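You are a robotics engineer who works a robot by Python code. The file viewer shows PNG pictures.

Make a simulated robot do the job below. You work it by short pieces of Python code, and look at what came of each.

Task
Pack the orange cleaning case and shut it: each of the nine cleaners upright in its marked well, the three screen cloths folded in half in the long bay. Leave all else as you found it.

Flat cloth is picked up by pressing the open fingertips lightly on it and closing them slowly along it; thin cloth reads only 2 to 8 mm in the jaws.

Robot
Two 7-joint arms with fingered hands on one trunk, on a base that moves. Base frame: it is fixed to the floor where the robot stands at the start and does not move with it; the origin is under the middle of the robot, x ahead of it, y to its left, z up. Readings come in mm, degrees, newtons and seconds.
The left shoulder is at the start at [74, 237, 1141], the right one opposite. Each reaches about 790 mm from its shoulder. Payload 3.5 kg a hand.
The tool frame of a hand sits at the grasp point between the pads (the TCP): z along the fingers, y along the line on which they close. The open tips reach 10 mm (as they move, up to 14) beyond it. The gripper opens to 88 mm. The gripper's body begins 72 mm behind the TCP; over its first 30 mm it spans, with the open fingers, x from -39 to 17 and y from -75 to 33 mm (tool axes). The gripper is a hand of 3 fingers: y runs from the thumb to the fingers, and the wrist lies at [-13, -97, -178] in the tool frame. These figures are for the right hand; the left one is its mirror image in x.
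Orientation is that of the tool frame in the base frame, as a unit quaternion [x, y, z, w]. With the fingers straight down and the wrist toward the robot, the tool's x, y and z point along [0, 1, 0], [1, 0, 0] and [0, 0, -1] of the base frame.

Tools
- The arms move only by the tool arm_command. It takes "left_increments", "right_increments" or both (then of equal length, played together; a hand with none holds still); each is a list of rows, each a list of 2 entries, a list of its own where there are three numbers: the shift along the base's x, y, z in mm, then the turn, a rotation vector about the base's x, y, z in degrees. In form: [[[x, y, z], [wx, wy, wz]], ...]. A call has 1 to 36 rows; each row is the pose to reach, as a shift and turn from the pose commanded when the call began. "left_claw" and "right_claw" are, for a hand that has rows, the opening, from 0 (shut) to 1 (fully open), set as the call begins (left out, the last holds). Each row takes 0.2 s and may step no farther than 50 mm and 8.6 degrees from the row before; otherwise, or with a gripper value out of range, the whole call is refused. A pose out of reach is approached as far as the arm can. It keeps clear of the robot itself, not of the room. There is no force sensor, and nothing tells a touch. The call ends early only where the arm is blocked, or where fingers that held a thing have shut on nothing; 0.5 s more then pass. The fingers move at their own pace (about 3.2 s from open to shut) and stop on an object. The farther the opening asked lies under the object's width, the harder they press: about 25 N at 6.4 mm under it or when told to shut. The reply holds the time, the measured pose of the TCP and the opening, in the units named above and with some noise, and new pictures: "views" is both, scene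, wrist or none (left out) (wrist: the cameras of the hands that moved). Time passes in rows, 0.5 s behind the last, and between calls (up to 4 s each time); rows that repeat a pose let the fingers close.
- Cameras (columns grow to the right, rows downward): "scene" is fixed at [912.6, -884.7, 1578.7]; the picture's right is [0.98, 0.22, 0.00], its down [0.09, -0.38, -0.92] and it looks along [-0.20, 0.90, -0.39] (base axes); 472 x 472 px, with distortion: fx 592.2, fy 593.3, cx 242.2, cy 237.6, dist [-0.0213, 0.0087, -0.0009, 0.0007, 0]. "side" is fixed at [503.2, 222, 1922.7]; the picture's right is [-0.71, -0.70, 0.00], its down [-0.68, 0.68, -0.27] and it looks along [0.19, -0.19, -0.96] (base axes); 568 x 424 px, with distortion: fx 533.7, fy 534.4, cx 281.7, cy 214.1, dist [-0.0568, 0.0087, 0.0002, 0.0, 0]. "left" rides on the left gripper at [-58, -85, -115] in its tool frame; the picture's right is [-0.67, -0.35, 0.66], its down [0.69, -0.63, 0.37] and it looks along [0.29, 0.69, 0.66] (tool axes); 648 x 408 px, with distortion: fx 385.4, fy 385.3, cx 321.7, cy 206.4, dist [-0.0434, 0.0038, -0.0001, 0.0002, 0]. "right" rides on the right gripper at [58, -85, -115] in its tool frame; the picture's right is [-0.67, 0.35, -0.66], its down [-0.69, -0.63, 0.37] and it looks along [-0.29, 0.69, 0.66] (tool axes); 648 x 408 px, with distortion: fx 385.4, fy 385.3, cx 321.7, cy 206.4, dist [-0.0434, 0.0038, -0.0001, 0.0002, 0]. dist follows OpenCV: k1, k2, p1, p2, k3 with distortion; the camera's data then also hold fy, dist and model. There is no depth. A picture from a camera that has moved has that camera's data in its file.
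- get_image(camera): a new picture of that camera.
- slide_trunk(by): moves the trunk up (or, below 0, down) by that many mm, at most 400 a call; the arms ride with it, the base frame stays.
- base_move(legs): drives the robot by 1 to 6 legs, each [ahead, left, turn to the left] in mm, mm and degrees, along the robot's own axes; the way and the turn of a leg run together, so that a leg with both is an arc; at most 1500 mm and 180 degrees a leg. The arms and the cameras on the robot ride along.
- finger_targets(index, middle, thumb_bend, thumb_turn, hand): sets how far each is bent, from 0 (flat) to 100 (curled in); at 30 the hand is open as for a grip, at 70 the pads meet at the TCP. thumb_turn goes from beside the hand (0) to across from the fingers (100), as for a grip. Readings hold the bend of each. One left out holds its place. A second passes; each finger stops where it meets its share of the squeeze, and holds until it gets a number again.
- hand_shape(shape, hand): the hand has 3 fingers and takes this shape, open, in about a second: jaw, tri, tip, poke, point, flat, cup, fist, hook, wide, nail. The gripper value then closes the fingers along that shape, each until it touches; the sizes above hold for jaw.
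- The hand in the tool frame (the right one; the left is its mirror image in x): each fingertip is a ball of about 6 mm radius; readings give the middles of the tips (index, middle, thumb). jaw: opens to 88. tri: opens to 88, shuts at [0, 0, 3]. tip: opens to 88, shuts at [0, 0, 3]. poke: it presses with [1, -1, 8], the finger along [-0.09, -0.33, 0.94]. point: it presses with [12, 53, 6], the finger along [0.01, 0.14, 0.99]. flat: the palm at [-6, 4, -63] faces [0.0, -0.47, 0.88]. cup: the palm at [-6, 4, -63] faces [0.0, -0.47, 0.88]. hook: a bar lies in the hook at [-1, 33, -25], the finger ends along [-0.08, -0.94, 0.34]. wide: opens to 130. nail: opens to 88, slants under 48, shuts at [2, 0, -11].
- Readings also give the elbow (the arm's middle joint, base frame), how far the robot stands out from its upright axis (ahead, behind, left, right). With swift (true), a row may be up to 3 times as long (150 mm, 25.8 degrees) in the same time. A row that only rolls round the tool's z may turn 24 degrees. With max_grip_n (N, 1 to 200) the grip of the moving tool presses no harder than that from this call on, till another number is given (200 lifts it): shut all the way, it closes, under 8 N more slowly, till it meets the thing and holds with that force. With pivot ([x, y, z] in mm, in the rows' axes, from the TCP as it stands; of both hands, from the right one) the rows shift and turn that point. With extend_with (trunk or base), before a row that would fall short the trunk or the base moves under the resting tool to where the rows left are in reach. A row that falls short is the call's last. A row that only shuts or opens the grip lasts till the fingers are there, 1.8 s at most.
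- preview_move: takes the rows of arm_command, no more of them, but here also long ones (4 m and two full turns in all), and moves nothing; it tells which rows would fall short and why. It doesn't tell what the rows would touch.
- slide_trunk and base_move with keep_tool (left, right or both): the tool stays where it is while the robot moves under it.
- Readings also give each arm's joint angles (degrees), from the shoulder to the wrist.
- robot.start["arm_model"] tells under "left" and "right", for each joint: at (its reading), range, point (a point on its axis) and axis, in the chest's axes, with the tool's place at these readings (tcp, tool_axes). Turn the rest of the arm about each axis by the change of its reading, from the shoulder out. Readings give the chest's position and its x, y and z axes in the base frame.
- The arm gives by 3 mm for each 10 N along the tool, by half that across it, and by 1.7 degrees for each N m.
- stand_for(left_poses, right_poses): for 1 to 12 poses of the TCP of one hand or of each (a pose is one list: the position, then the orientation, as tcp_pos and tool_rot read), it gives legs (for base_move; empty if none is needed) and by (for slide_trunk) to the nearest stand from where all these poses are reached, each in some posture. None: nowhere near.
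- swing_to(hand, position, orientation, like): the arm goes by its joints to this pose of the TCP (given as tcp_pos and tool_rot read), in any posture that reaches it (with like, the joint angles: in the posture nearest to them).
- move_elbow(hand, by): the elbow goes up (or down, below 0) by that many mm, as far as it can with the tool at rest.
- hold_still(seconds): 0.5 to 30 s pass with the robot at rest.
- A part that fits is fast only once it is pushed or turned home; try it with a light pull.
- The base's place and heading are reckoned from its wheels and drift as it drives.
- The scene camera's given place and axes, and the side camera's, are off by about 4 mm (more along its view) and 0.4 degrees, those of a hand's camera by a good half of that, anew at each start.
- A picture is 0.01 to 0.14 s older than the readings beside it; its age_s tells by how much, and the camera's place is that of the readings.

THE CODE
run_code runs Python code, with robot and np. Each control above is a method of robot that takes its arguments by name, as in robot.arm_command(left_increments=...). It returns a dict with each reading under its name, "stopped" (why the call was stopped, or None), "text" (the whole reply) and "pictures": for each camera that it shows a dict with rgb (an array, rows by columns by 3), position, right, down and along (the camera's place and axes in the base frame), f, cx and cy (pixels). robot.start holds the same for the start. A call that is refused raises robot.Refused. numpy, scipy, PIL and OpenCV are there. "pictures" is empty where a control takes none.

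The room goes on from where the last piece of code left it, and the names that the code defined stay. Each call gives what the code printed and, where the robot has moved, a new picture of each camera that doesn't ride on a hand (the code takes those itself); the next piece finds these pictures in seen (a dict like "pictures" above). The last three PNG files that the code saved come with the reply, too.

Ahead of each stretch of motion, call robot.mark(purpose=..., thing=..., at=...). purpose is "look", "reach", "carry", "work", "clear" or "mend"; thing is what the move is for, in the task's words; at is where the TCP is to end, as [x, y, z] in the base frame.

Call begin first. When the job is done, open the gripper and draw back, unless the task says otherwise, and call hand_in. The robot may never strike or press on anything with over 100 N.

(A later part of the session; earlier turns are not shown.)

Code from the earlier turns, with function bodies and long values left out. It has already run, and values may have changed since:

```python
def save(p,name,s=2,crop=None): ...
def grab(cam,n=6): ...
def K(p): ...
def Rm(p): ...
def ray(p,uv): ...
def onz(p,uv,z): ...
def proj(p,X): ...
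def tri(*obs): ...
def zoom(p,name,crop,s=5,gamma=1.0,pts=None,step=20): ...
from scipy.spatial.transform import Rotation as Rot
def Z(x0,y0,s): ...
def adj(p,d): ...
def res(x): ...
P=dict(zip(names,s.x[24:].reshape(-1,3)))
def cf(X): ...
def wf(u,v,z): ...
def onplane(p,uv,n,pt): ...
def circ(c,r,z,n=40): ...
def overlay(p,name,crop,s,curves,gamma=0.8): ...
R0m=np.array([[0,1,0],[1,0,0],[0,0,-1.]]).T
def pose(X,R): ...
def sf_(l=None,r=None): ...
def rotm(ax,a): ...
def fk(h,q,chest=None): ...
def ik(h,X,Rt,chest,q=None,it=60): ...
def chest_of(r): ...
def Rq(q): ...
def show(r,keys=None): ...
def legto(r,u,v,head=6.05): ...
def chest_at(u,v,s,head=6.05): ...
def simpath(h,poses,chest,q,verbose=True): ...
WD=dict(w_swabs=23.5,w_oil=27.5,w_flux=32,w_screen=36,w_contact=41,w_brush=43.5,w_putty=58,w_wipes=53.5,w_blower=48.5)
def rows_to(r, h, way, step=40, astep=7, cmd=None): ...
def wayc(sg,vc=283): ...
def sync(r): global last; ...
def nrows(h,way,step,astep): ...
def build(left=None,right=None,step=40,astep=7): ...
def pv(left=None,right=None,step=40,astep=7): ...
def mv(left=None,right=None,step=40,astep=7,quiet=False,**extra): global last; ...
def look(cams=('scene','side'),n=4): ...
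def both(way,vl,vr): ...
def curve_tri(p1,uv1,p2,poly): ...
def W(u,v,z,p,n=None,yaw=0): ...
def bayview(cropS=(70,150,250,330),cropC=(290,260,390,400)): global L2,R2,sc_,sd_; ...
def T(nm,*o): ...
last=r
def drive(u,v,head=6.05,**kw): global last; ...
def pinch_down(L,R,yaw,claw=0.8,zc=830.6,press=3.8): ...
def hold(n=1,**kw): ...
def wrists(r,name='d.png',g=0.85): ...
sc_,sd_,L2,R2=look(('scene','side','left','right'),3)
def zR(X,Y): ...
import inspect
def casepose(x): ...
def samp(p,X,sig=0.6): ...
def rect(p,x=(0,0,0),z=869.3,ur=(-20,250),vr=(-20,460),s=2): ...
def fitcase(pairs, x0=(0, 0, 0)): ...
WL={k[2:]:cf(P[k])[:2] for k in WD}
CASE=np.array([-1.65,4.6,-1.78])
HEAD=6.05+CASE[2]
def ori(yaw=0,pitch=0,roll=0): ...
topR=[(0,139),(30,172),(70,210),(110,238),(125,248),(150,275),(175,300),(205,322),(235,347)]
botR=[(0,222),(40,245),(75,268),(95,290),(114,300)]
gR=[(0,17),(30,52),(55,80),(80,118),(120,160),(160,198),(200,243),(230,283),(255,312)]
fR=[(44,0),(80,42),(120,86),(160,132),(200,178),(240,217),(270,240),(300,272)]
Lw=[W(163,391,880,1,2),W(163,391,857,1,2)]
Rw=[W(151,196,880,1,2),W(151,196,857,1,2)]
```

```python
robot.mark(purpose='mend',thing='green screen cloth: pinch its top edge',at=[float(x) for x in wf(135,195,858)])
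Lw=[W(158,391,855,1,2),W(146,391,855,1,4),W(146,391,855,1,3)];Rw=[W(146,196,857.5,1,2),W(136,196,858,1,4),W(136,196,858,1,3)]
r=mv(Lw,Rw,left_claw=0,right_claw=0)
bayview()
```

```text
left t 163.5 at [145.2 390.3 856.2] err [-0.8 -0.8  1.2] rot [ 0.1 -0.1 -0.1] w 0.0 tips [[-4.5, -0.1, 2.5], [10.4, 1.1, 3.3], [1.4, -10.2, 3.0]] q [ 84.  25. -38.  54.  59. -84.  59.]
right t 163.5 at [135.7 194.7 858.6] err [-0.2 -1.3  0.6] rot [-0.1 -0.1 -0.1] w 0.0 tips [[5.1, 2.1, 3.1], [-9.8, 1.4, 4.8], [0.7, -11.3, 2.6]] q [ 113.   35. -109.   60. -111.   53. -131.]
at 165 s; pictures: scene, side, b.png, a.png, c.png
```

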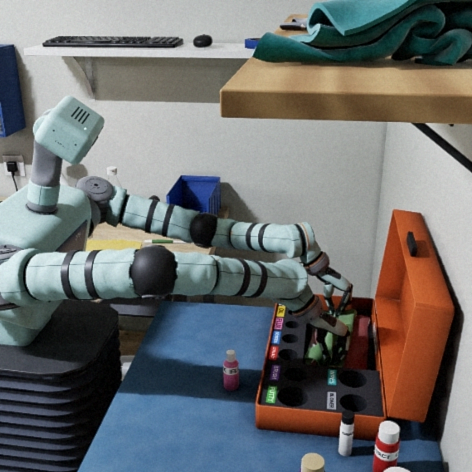

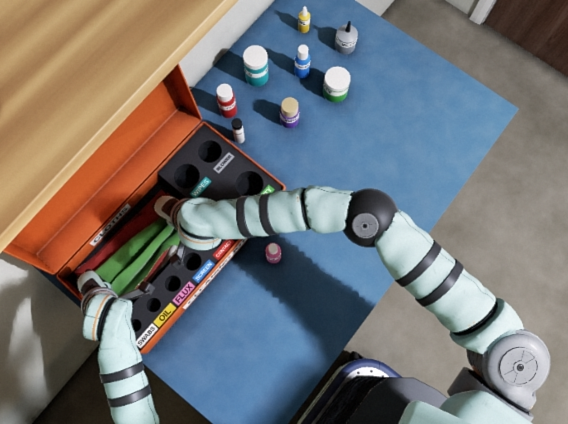

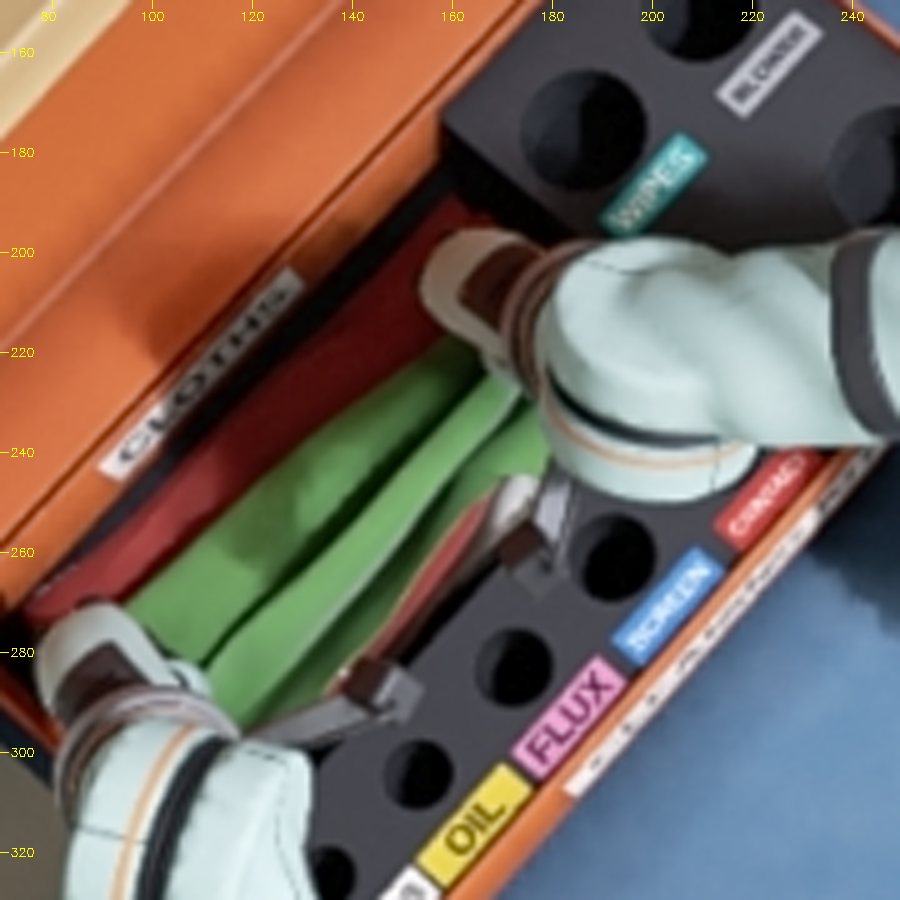

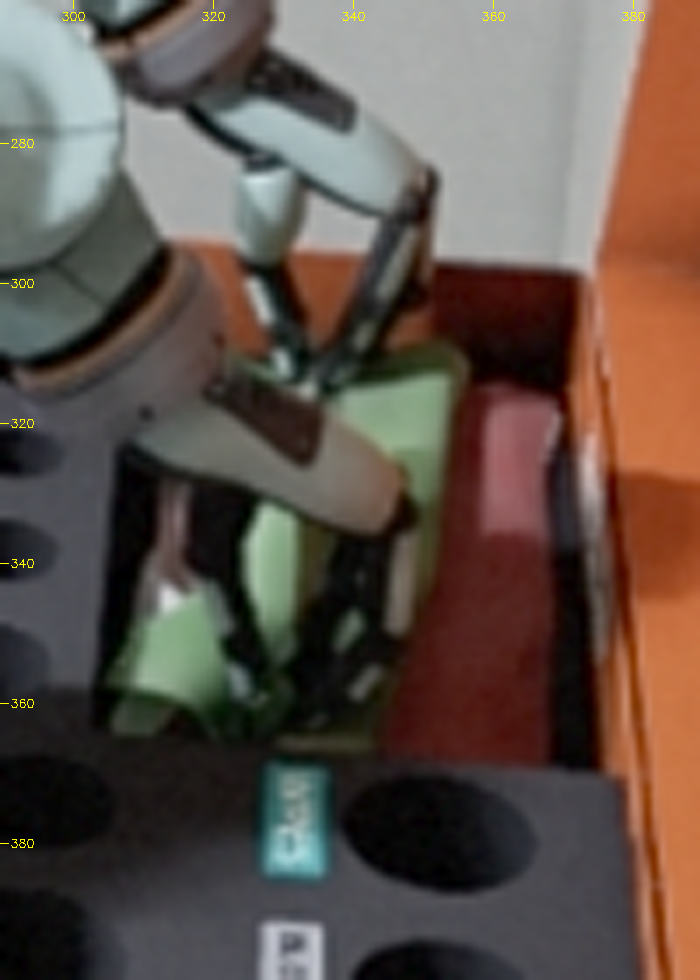

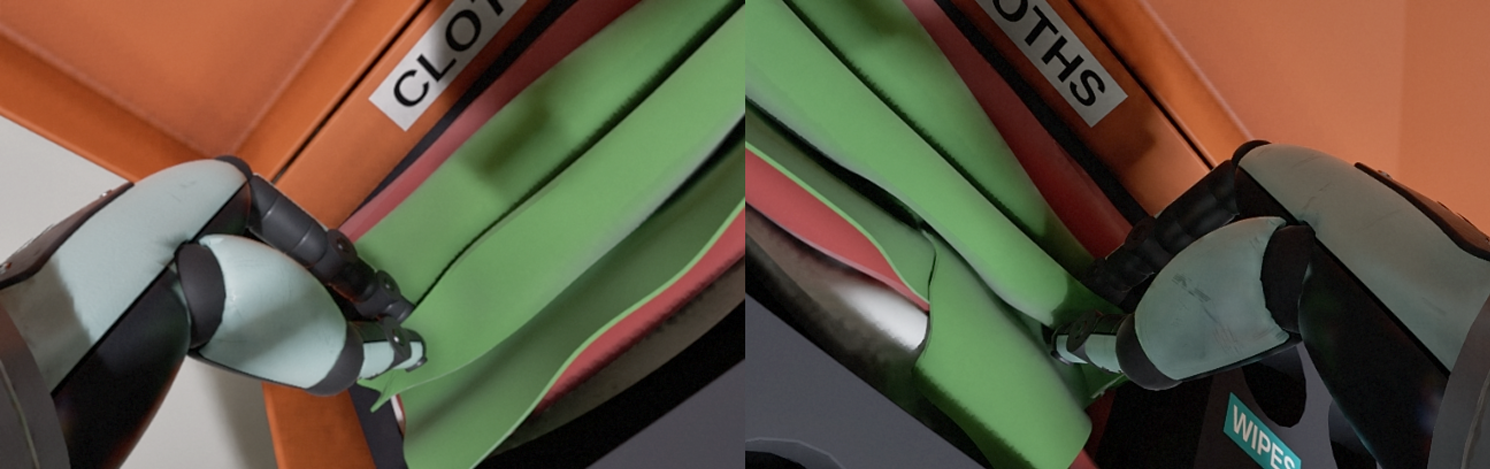

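```python
robot.mark(purpose='mend',thing='green screen cloth: lift its top edge',at=[float(x) for x in wf(140,196,905)])
Lw=[W(148,391,875,1,2),W(148,391,905,1,2)];Rw=[W(140,196,875,1,2),W(142,196,905,1,2)]
r=mv(Lw,Rw)
bayview()
```

```text
left t 166.0 at [147.8 389.6 905.1] err [-0.1 -1.4  0.1] rot [ 0.1 -0.1 -0.1] w 0.0 tips [[-4.5, -0.1, 2.5], [10.4, 1.1, 3.3], [-0.3, -10.8, 3.0]] q [ 88.  26. -35.  54.  63. -90.  59.]
right t 166.0 at [142.2 194.5 905.2] err [ 0.3 -1.5  0.2] rot [-0.   0.  -0.1] w 0.0 tips [[5.1, 2.1, 3.1], [-8.7, 1.1, 5.1], [-0.1, -9.7, 3.5]] q [ 117.   36. -108.   58. -107.   57. -138.]
at 166 s; pictures: scene, side, b.png, a.png, c.png
```

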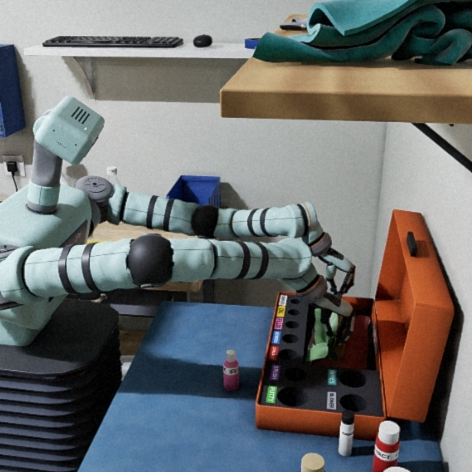

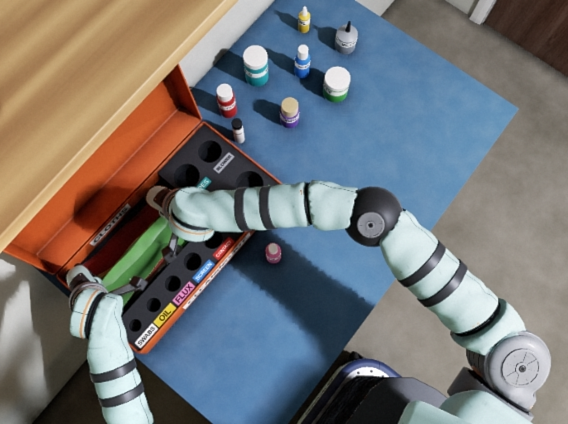

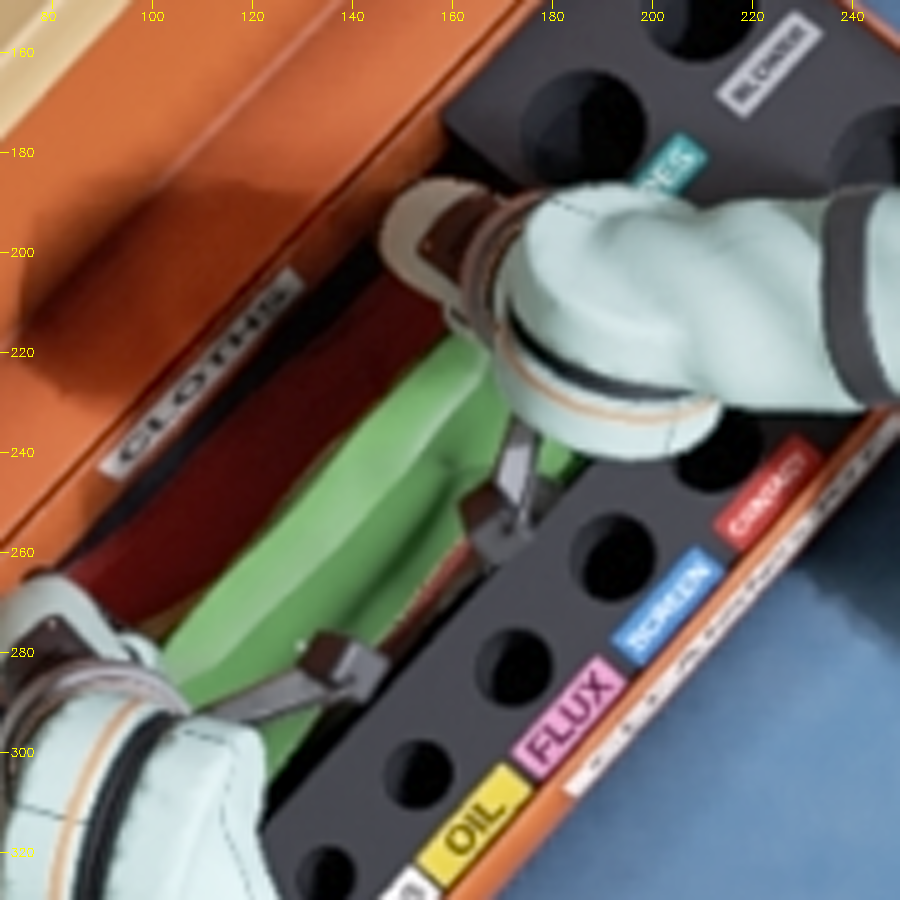

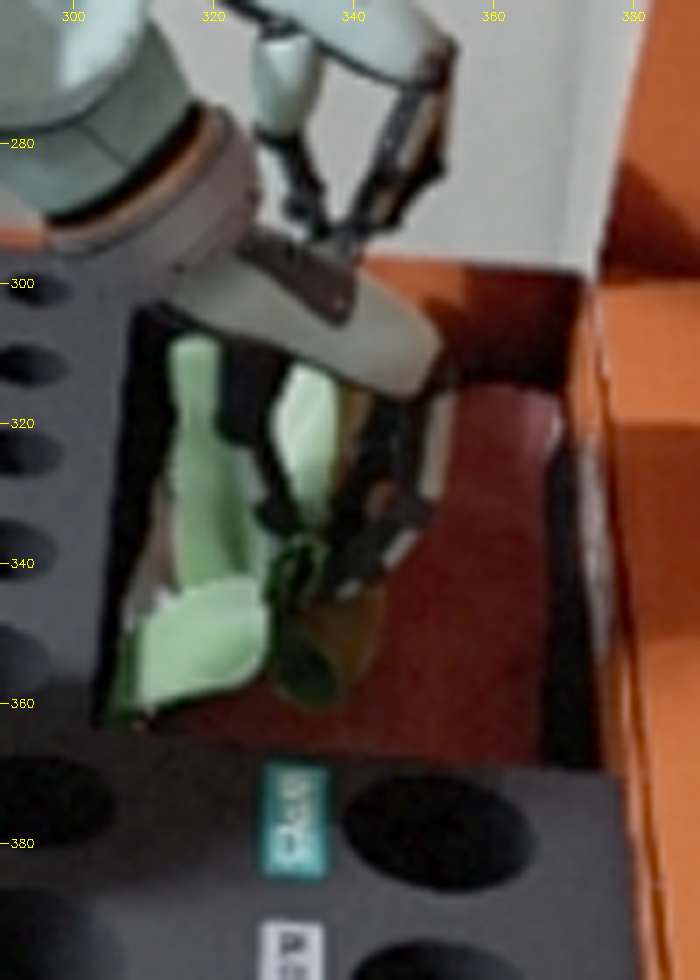

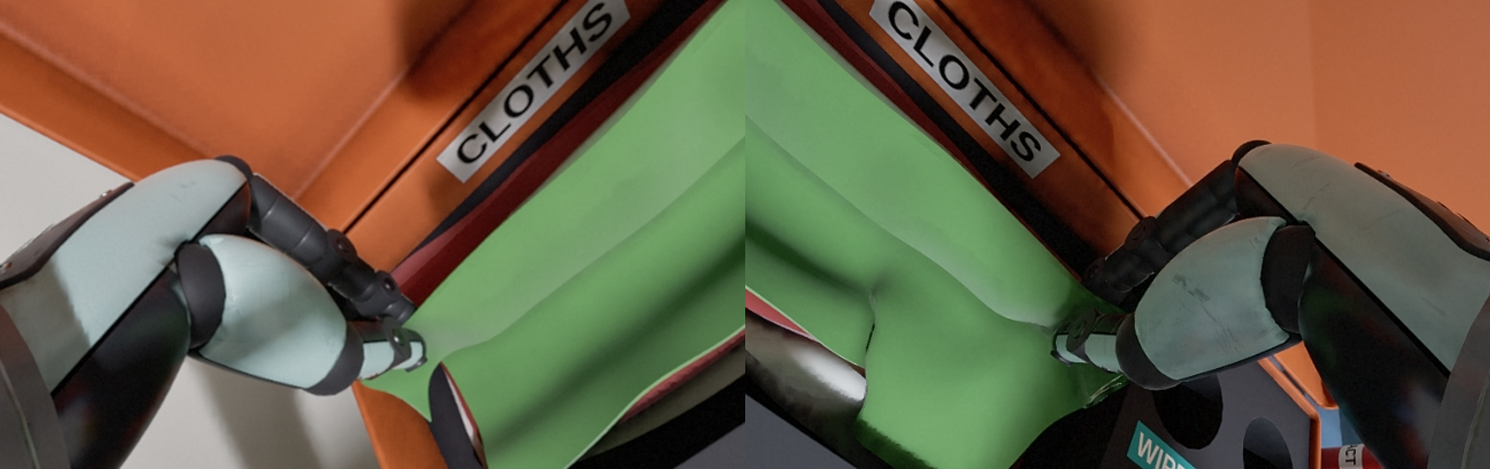

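```python
zoom(L2,'a.png',(290,200,520,408),4.5,0.8);zoom(R2,'b.png',(150,200,400,408),4,0.6);zoom(sc_,'c.png',(300,285,375,375),11,0.6,step=10)
```

```text
at 166 s; pictures: a.png, b.png, c.png
```

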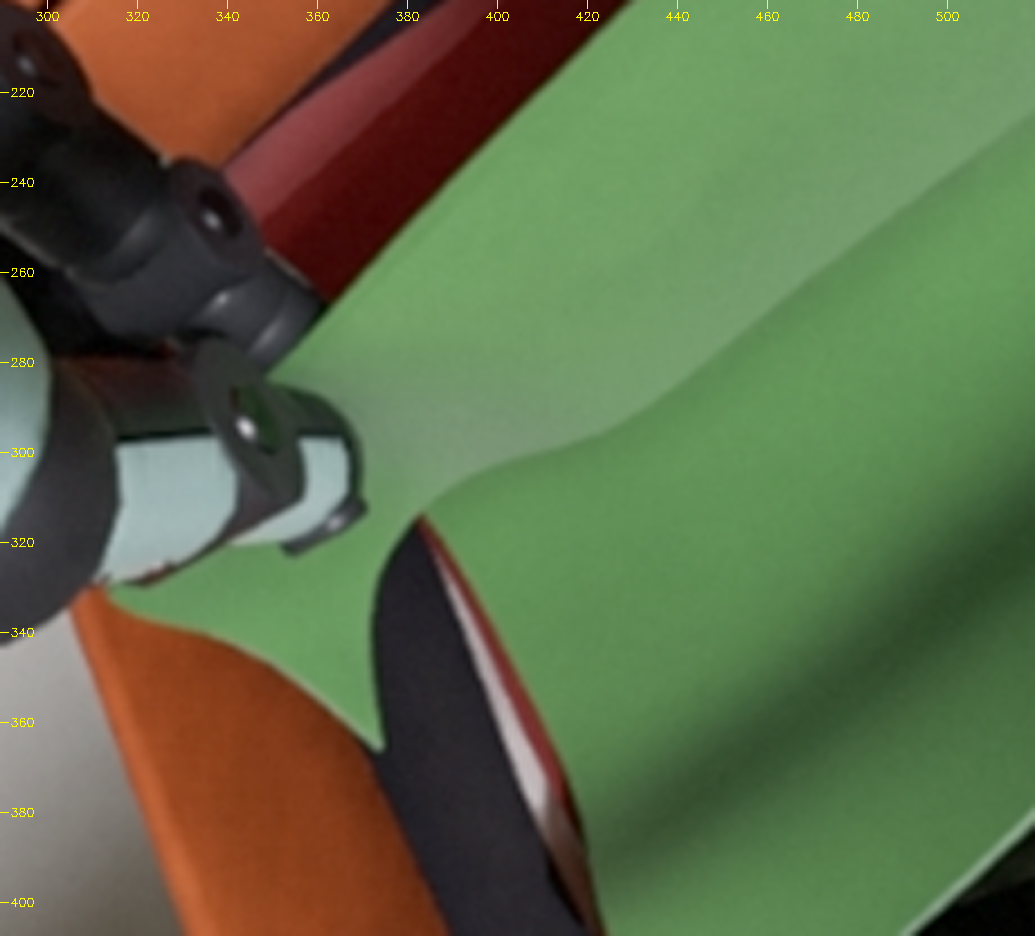

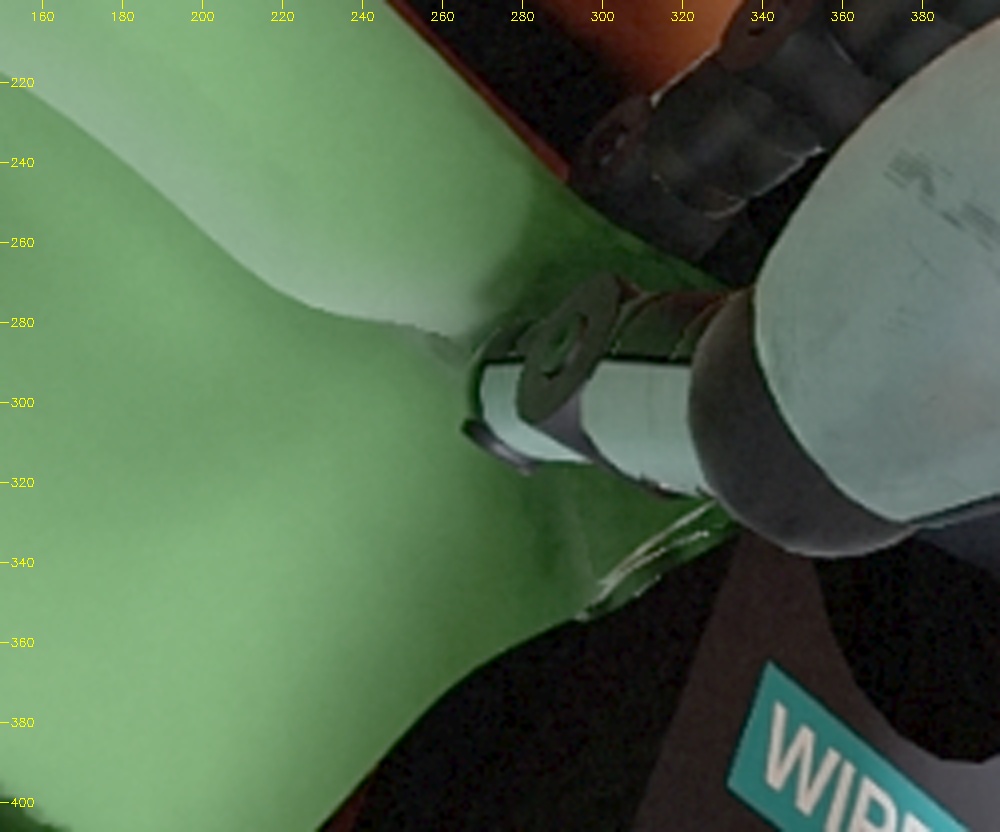

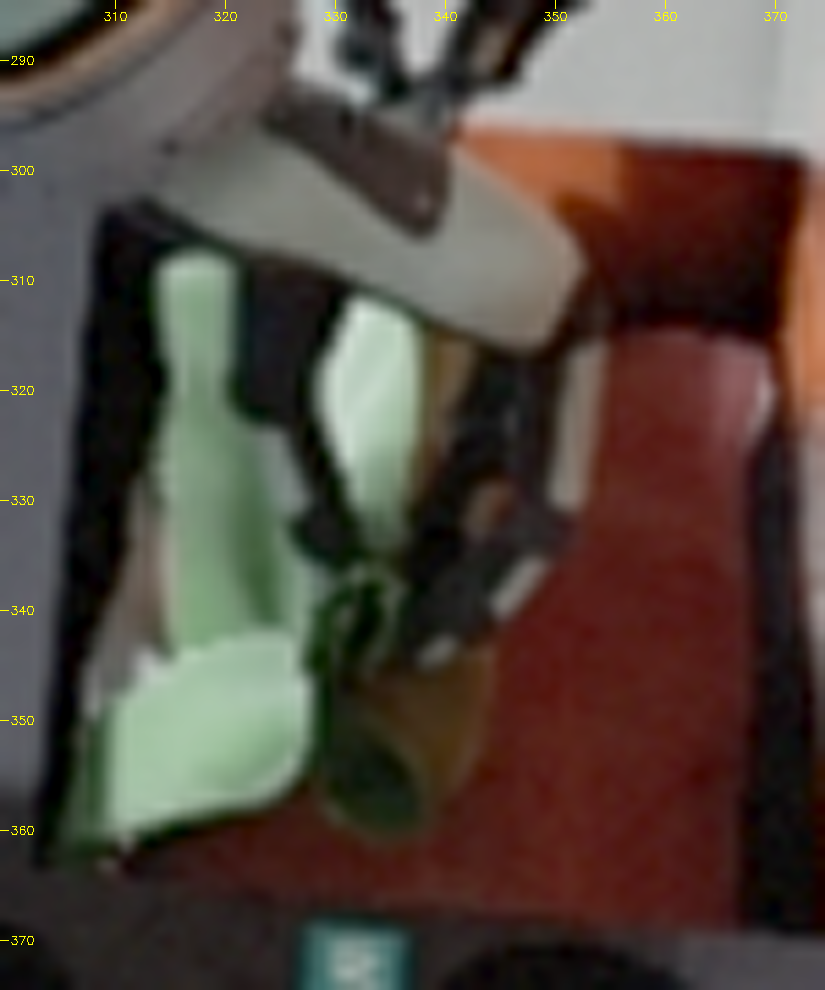

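```python
robot.mark(purpose='mend',thing='green screen cloth: open it out by its corner',at=[float(x) for x in wf(140,345,1090)])
Lw=[W(148,391,905,1,3),W(146,385,950,8,2),W(140,345,1090,32,6)]
Rw=[W(142,196,905,1,3),W(138,186,935,3,2),W(125,130,950,8,6)]
pv(Lw,Rw)
r=mv(Lw,Rw,right_claw=0.75)
sc_,sd_,L2,R2=look(('scene','side','left','right'),4)
zoom(sc_,'a.png',(260,170,420,400),4.5,0.7);zoom(sd_,'b.png',(50,130,270,350),4,0.8);save(np.concatenate([L2['rgb'],R2['rgb']],1),'c.png',1.15)
```

```text
every row is in reach
left t 169.5 at [ 139.2  343.6 1089.8] err [-0.7 -1.5 -0.2] rot [0.3 0.2 0.3] w 0.0 tips [[-5.2, -1.0, 2.4], [10.5, -0.3, 4.1], [-0.3, -10.8, 3.0]] q [ 94.  31. -38.  77.  47. -91.  75.]
right t 169.5 at [125.4 127.9 949.3] err [ 0.6 -2.  -0.7] rot [ 0.1 -0.   0.1] w 62.0 tips [[5.1, 39.3, 3.7], [-9.3, 39.0, 3.0], [0.0, -39.8, 2.2]] q [ 123.   52. -110.   78. -118.   53. -127.]
at 170 s; pictures: scene, side, a.png, b.png, c.png
```

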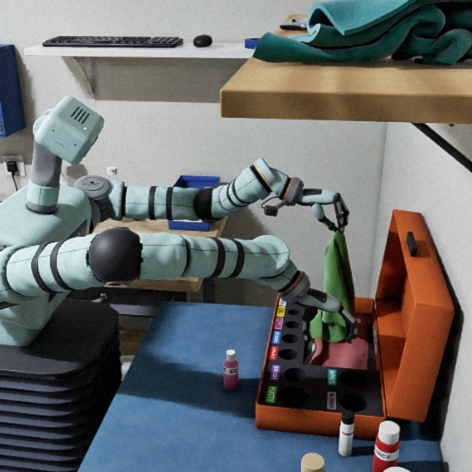

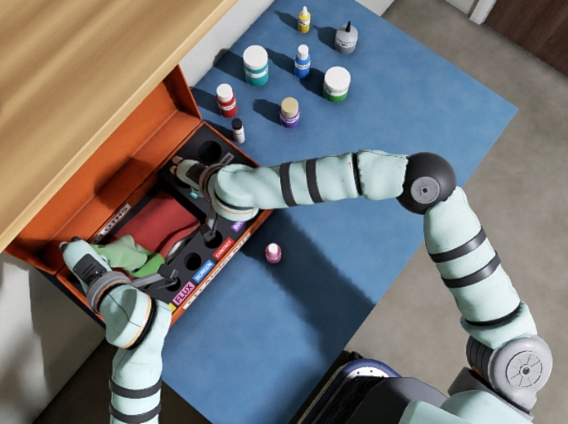

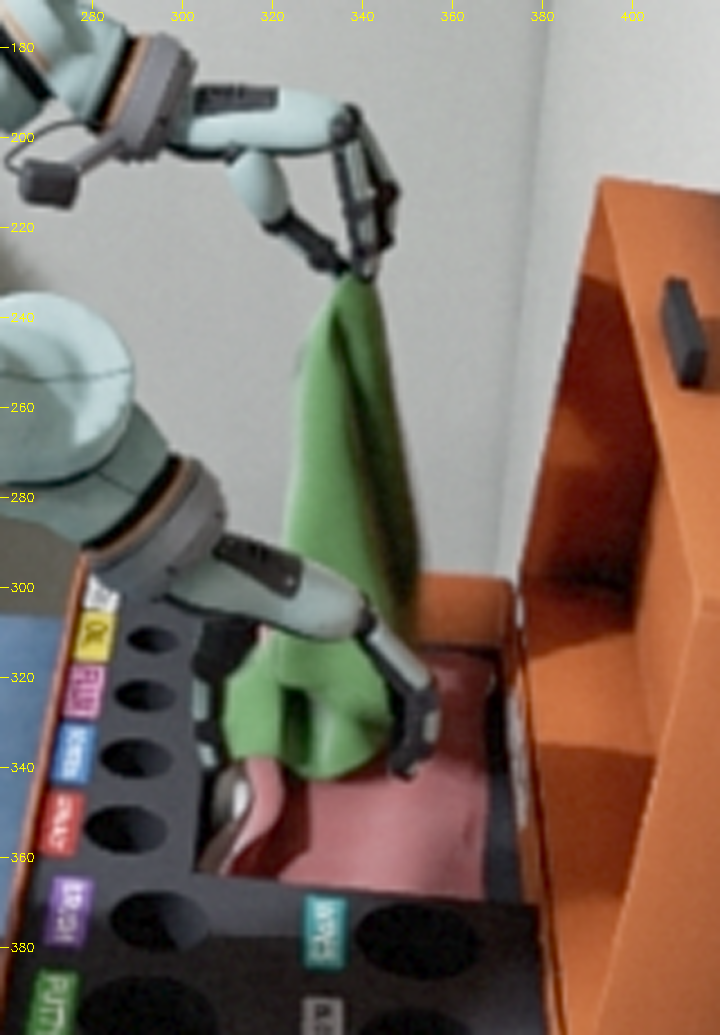

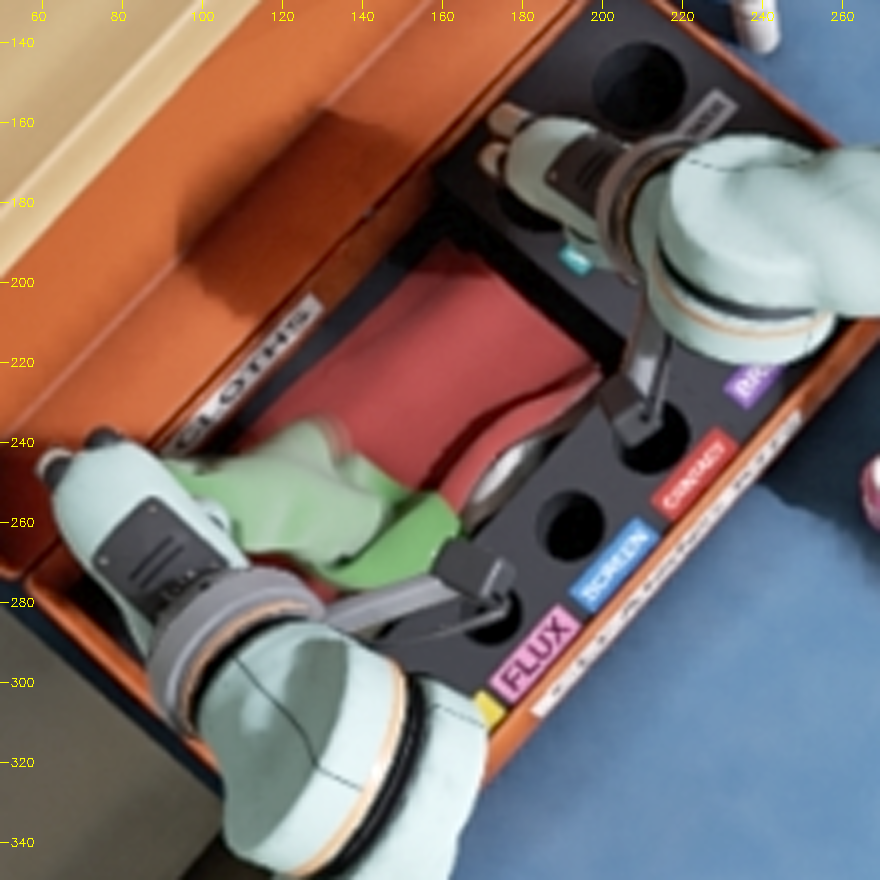

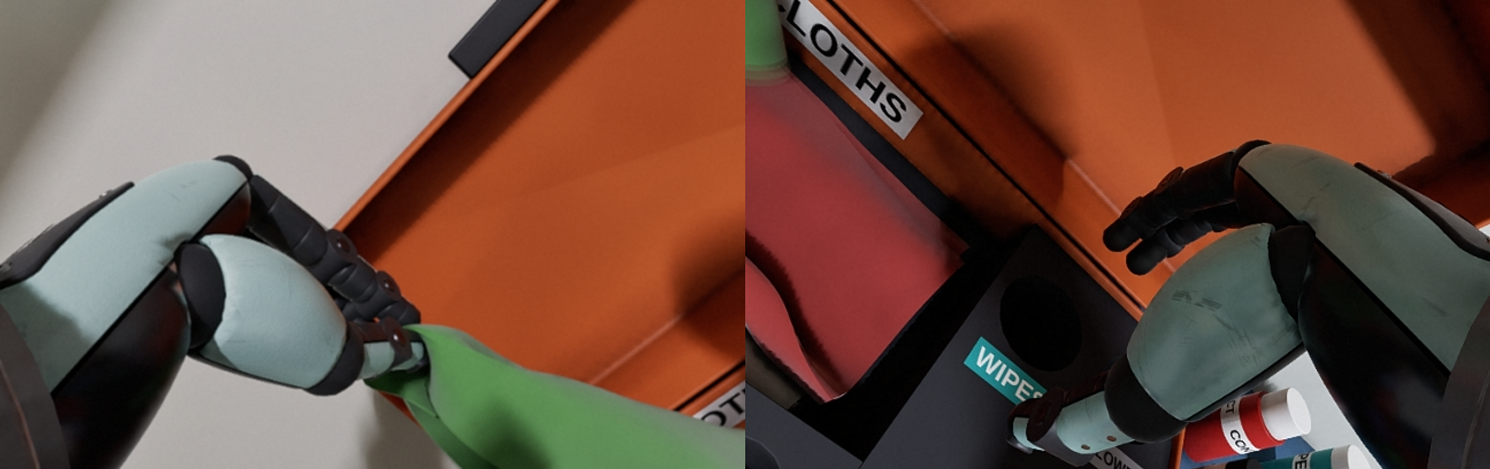

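```python
sc_,sd_=look(('scene','side'),10)
zoom(sc_,'a.png',(295,225,375,370),7,0.7,step=10);zoom(sd_,'b.png',(85,215,185,295),10,0.9,step=10);zoom(L2,'c.png',(300,240,648,408),3,0.8)
```

```text
at 172 s; pictures: a.png, b.png, c.png
```

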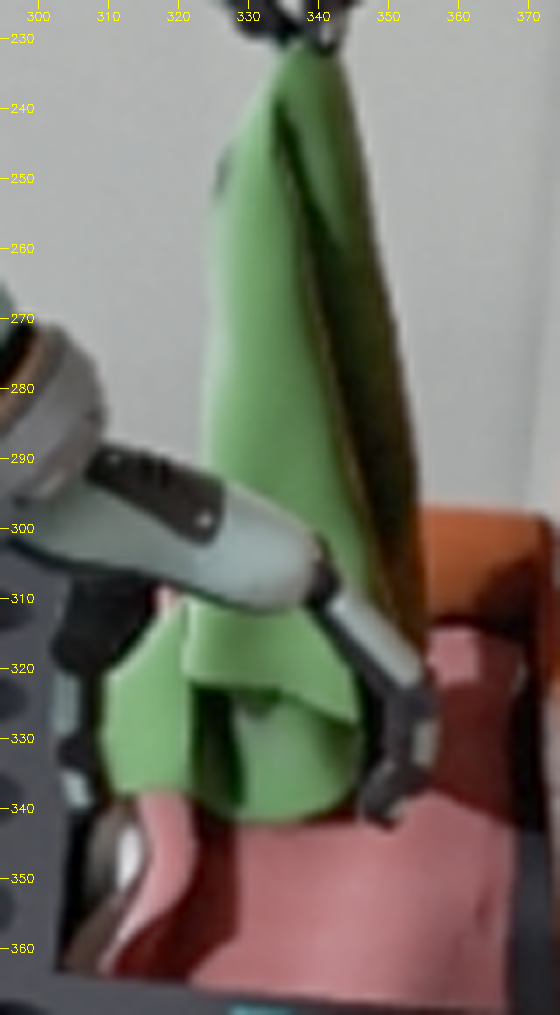

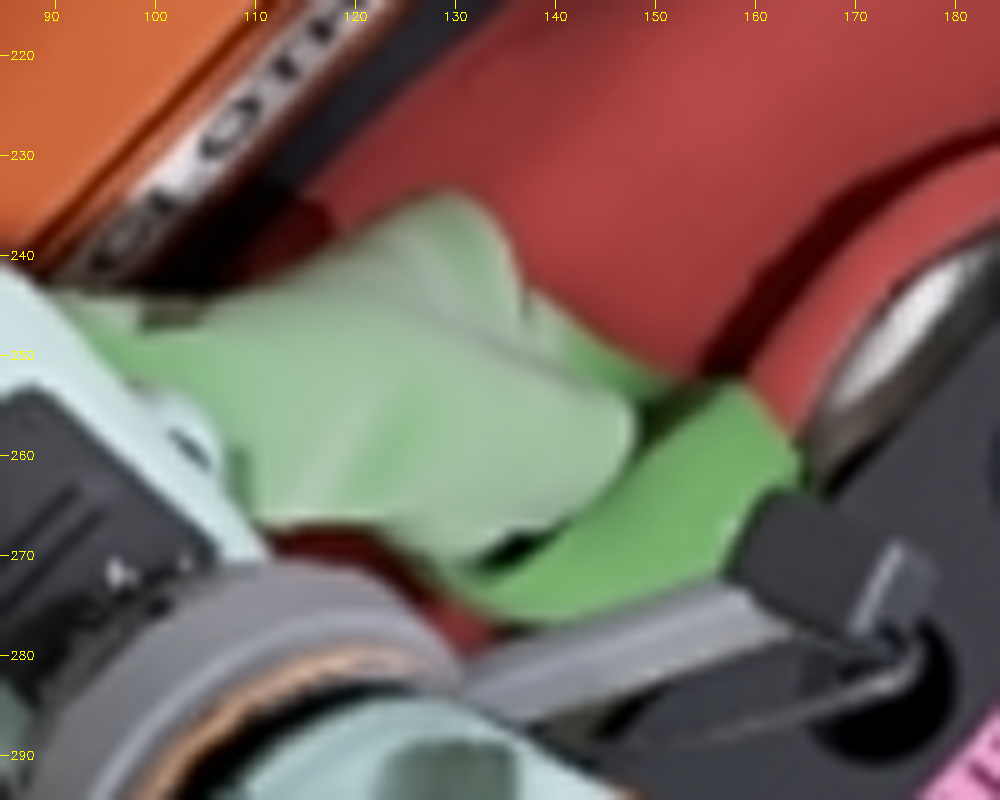

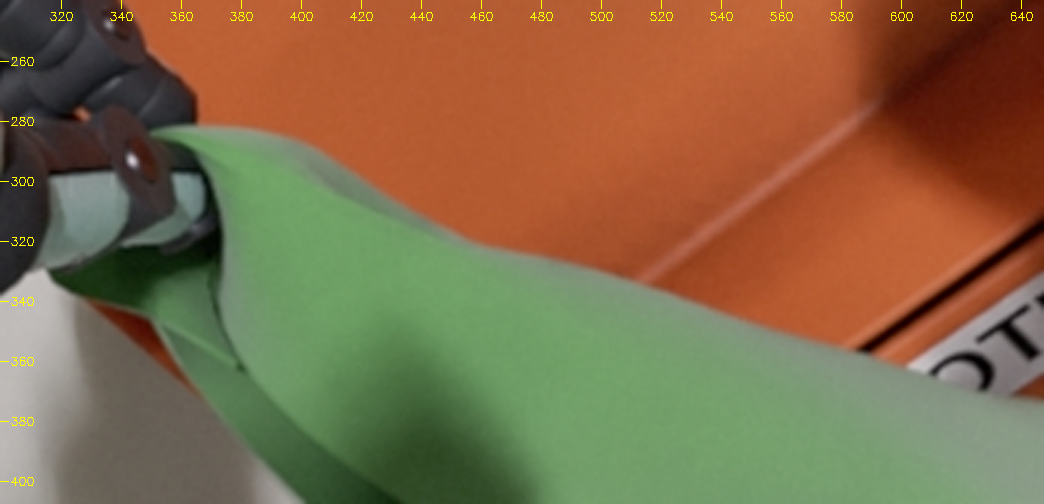

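```python
T('lobe1',(sd_,(147.5,257)),(sc_,(322,322)))
T('lobe2',(sd_,(131,234)),(sc_,(345,328)))
print('corner?',[cf(onz(sd_,(131,271),z)) for z in (870,890)],[cf(onz(sd_,(141,267),z)) for z in (870,890)])
print('BR',cf(onz(sd_,(165,261),860)))
def WR(u,v,z,yaw,pitch,roll,n=None): return (wf(u,v,z),ori(yaw,pitch,roll))+((n,) if n else ())
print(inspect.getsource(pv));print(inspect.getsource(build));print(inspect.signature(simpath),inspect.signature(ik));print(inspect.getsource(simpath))
print([ (j['range']) for j in robot.start['arm_model']['right']['joints']] if 'joints' in robot.start['arm_model']['right'] else robot.start['arm_model']['right'])
```

```text
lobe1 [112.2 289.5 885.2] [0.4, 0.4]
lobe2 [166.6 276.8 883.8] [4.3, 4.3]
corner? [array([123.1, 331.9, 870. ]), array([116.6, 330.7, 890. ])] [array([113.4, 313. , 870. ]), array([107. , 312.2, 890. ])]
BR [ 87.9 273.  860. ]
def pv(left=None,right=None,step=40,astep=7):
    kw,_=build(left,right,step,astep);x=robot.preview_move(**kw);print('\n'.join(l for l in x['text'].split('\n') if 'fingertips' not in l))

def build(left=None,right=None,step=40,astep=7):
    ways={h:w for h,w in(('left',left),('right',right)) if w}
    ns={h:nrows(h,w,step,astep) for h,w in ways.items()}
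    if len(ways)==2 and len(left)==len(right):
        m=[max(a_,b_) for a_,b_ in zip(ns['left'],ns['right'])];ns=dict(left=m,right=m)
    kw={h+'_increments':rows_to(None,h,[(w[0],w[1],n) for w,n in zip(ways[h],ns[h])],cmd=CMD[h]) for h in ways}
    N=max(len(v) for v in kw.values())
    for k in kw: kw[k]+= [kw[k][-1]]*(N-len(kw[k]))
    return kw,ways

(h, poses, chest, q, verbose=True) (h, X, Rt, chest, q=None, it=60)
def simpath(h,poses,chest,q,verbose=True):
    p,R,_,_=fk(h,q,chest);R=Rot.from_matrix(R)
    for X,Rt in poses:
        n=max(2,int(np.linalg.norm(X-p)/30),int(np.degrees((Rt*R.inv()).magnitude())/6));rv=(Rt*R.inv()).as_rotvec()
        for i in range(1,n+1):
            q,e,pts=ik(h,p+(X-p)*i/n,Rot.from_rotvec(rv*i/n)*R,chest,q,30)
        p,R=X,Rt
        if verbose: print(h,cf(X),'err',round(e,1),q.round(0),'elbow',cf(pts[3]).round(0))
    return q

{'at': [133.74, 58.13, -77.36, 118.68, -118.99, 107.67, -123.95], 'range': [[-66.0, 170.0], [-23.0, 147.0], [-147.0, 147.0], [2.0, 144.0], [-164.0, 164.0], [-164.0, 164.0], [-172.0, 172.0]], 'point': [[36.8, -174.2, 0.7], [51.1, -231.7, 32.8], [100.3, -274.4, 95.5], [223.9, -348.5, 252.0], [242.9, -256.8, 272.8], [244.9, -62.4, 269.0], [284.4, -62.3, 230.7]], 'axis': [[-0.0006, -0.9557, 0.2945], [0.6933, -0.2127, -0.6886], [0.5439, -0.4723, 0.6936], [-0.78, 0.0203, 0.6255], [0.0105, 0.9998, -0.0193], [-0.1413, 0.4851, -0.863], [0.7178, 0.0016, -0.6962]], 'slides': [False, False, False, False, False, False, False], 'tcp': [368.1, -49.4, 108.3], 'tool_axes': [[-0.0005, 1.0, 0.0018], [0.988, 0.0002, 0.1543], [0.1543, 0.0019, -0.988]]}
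at 172 s; pictures: none, as the robot has not moved
```

```python
Lw=[W(140,345,1140,36,8),W(140,345,1140,36,3)]
for yaw,pitch,roll in ((-40,0,55),(-35,0,45),(-40,10,55)):
    Rw=[WR(95,200,985,yaw*0.7,pitch,roll*0.7,8),WR(88,255,985,yaw,pitch,roll,3)]
    pv(Lw,Rw)
    simpath('right',[w[:2] for w in Rw],chest_of(last),np.array(last['right_joint angles']))
```

```text
every row is in reach
right [ 95. 200. 985.] err 0.0 [ 118.   56.  -99.   92. -134.   55.  -71.] elbow [-222.  -81. 1174.]
right [ 88. 255. 985.] err 0.0 [ 115.   49.  -96.   98. -162.   69.  -37.] elbow [-204.  -50. 1155.]
every row is in reach
right [ 95. 200. 985.] err 0.0 [ 121.   54. -101.   88. -125.   56.  -84.] elbow [-220.  -68. 1184.]
right [ 88. 255. 985.] err 0.1 [ 120.   48. -100.   93. -146.   63.  -52.] elbow [-208.  -40. 1175.]
every row is in reach
right [ 95. 200. 985.] err 0.0 [ 118.   56. -100.   97. -151.   60.  -63.] elbow [-221.  -82. 1171.]
right [ 88. 255. 985.] err 11.0 [ 134.   39. -125.   99. -162.   63.  -13.] elbow [-221.   12. 1226.]
at 172 s; pictures: scene, side
```

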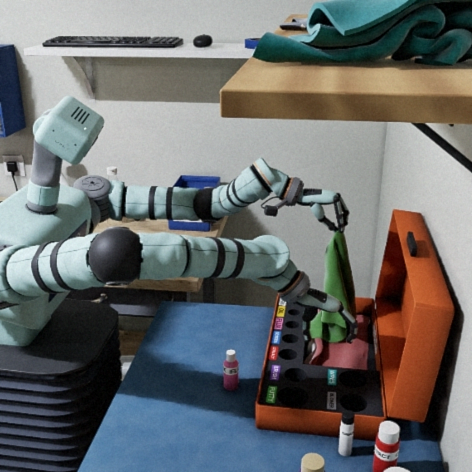

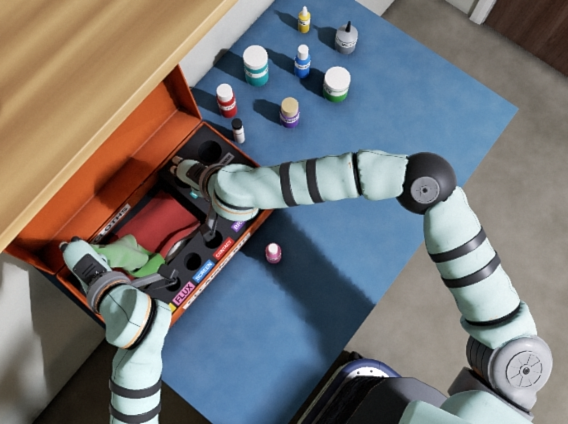

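```python
robot.mark(purpose='mend',thing='green screen cloth: reach its second corner',at=[float(x) for x in wf(90,250,990)])
Lw=[W(140,345,1140,36,7),W(140,345,1140,36,3)]
Rw=[WR(97,200,985,-26,0,34,7),WR(90,248,990,-35,0,47,3)]
r=mv(Lw,Rw,right_claw=0.7)
def hangview():
    global sc_,sd_,L2,R2
    sc_,sd_,L2,R2=look(('scene','side','left','right'),5)
    zoom(sc_,'a.png',(270,190,390,360),6,0.7,step=10);zoom(sd_,'b.png',(70,195,210,315),7,0.9,step=10);zoom(R2,'c.png',(0,0,648,408),1.8,0.8,step=40)
hangview()
```

```text
left t 174.3 at [ 139.4  343.1 1140.1] err [-0.5 -2.   0.1] rot [0.2 0.2 0.1] w 0.0 tips [[-5.2, -1.0, 2.4], [10.5, -0.3, 4.1], [-0.3, -10.8, 3.0]] q [ 98.  31. -36.  76.  46. -90.  74.]
right t 174.3 at [ 89.7 246.3 990.2] err [-0.2 -1.7  0.2] rot [ 0.1 -0.3 -0.3] w 58.9 tips [[5.3, 37.2, 2.8], [-8.7, 36.8, 3.5], [0.5, -38.0, 2.1]] q [ 119.   51.  -99.   95. -148.   63.  -49.]
at 176 s; pictures: scene, side, a.png, b.png, c.png
```

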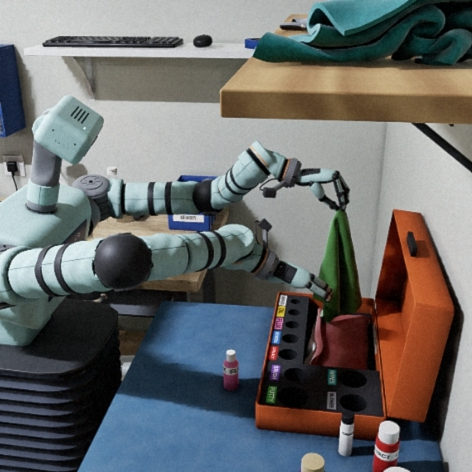

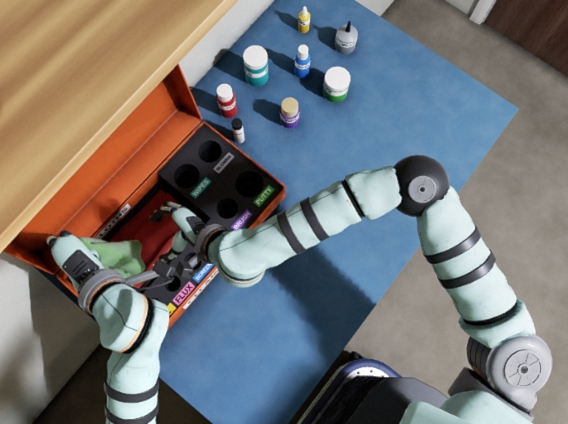

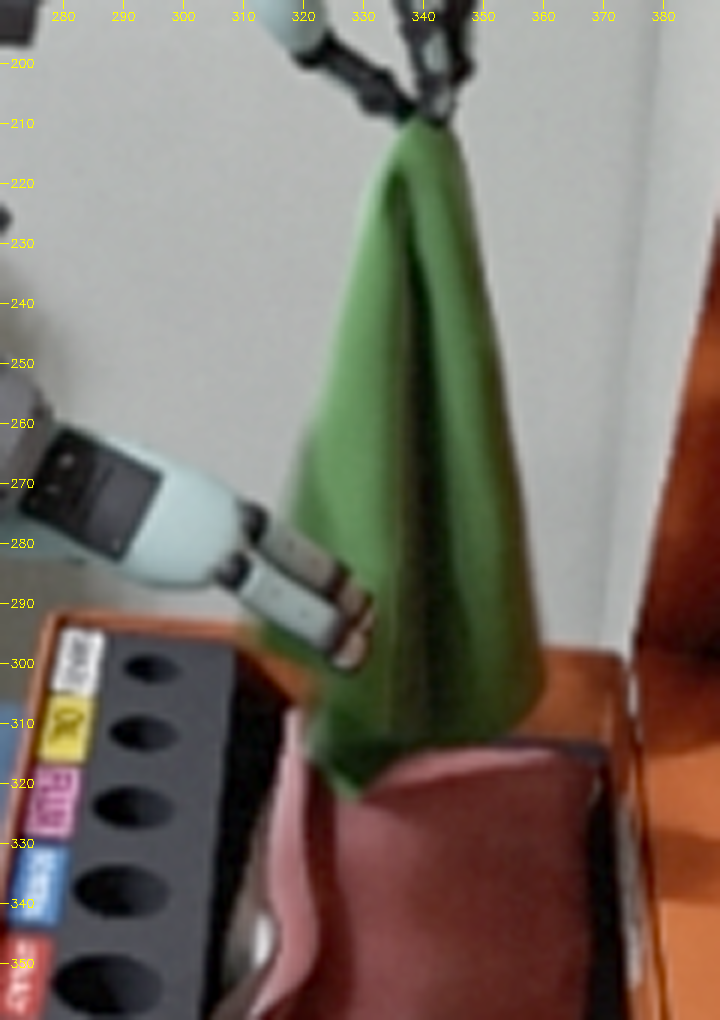

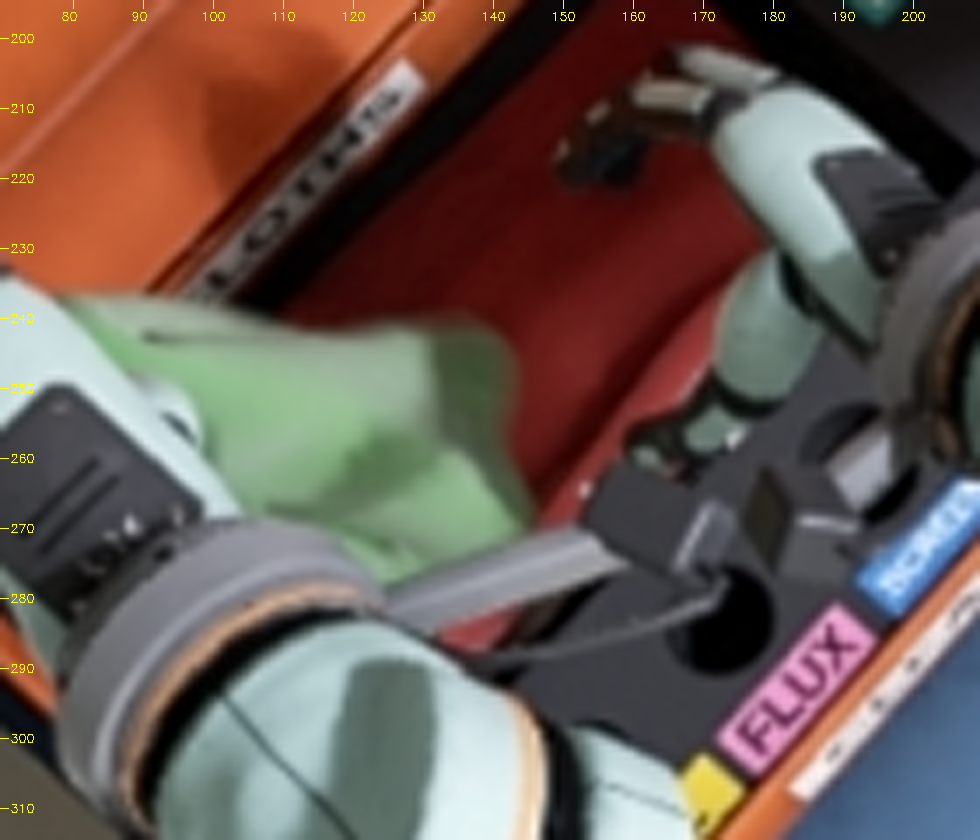

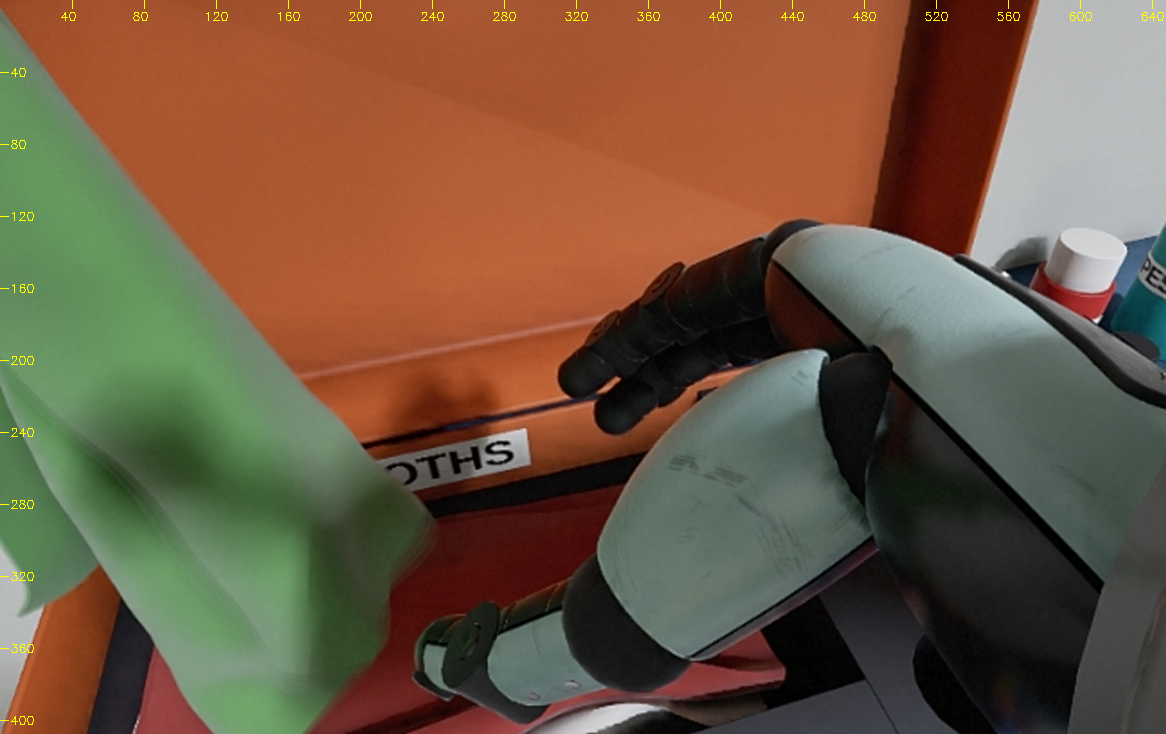

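```python
hangview();zoom(R2,'c.png',(0,150,300,408),3.6,1.0,step=20)
```

```text
at 178 s; pictures: a.png, b.png, c.png
```

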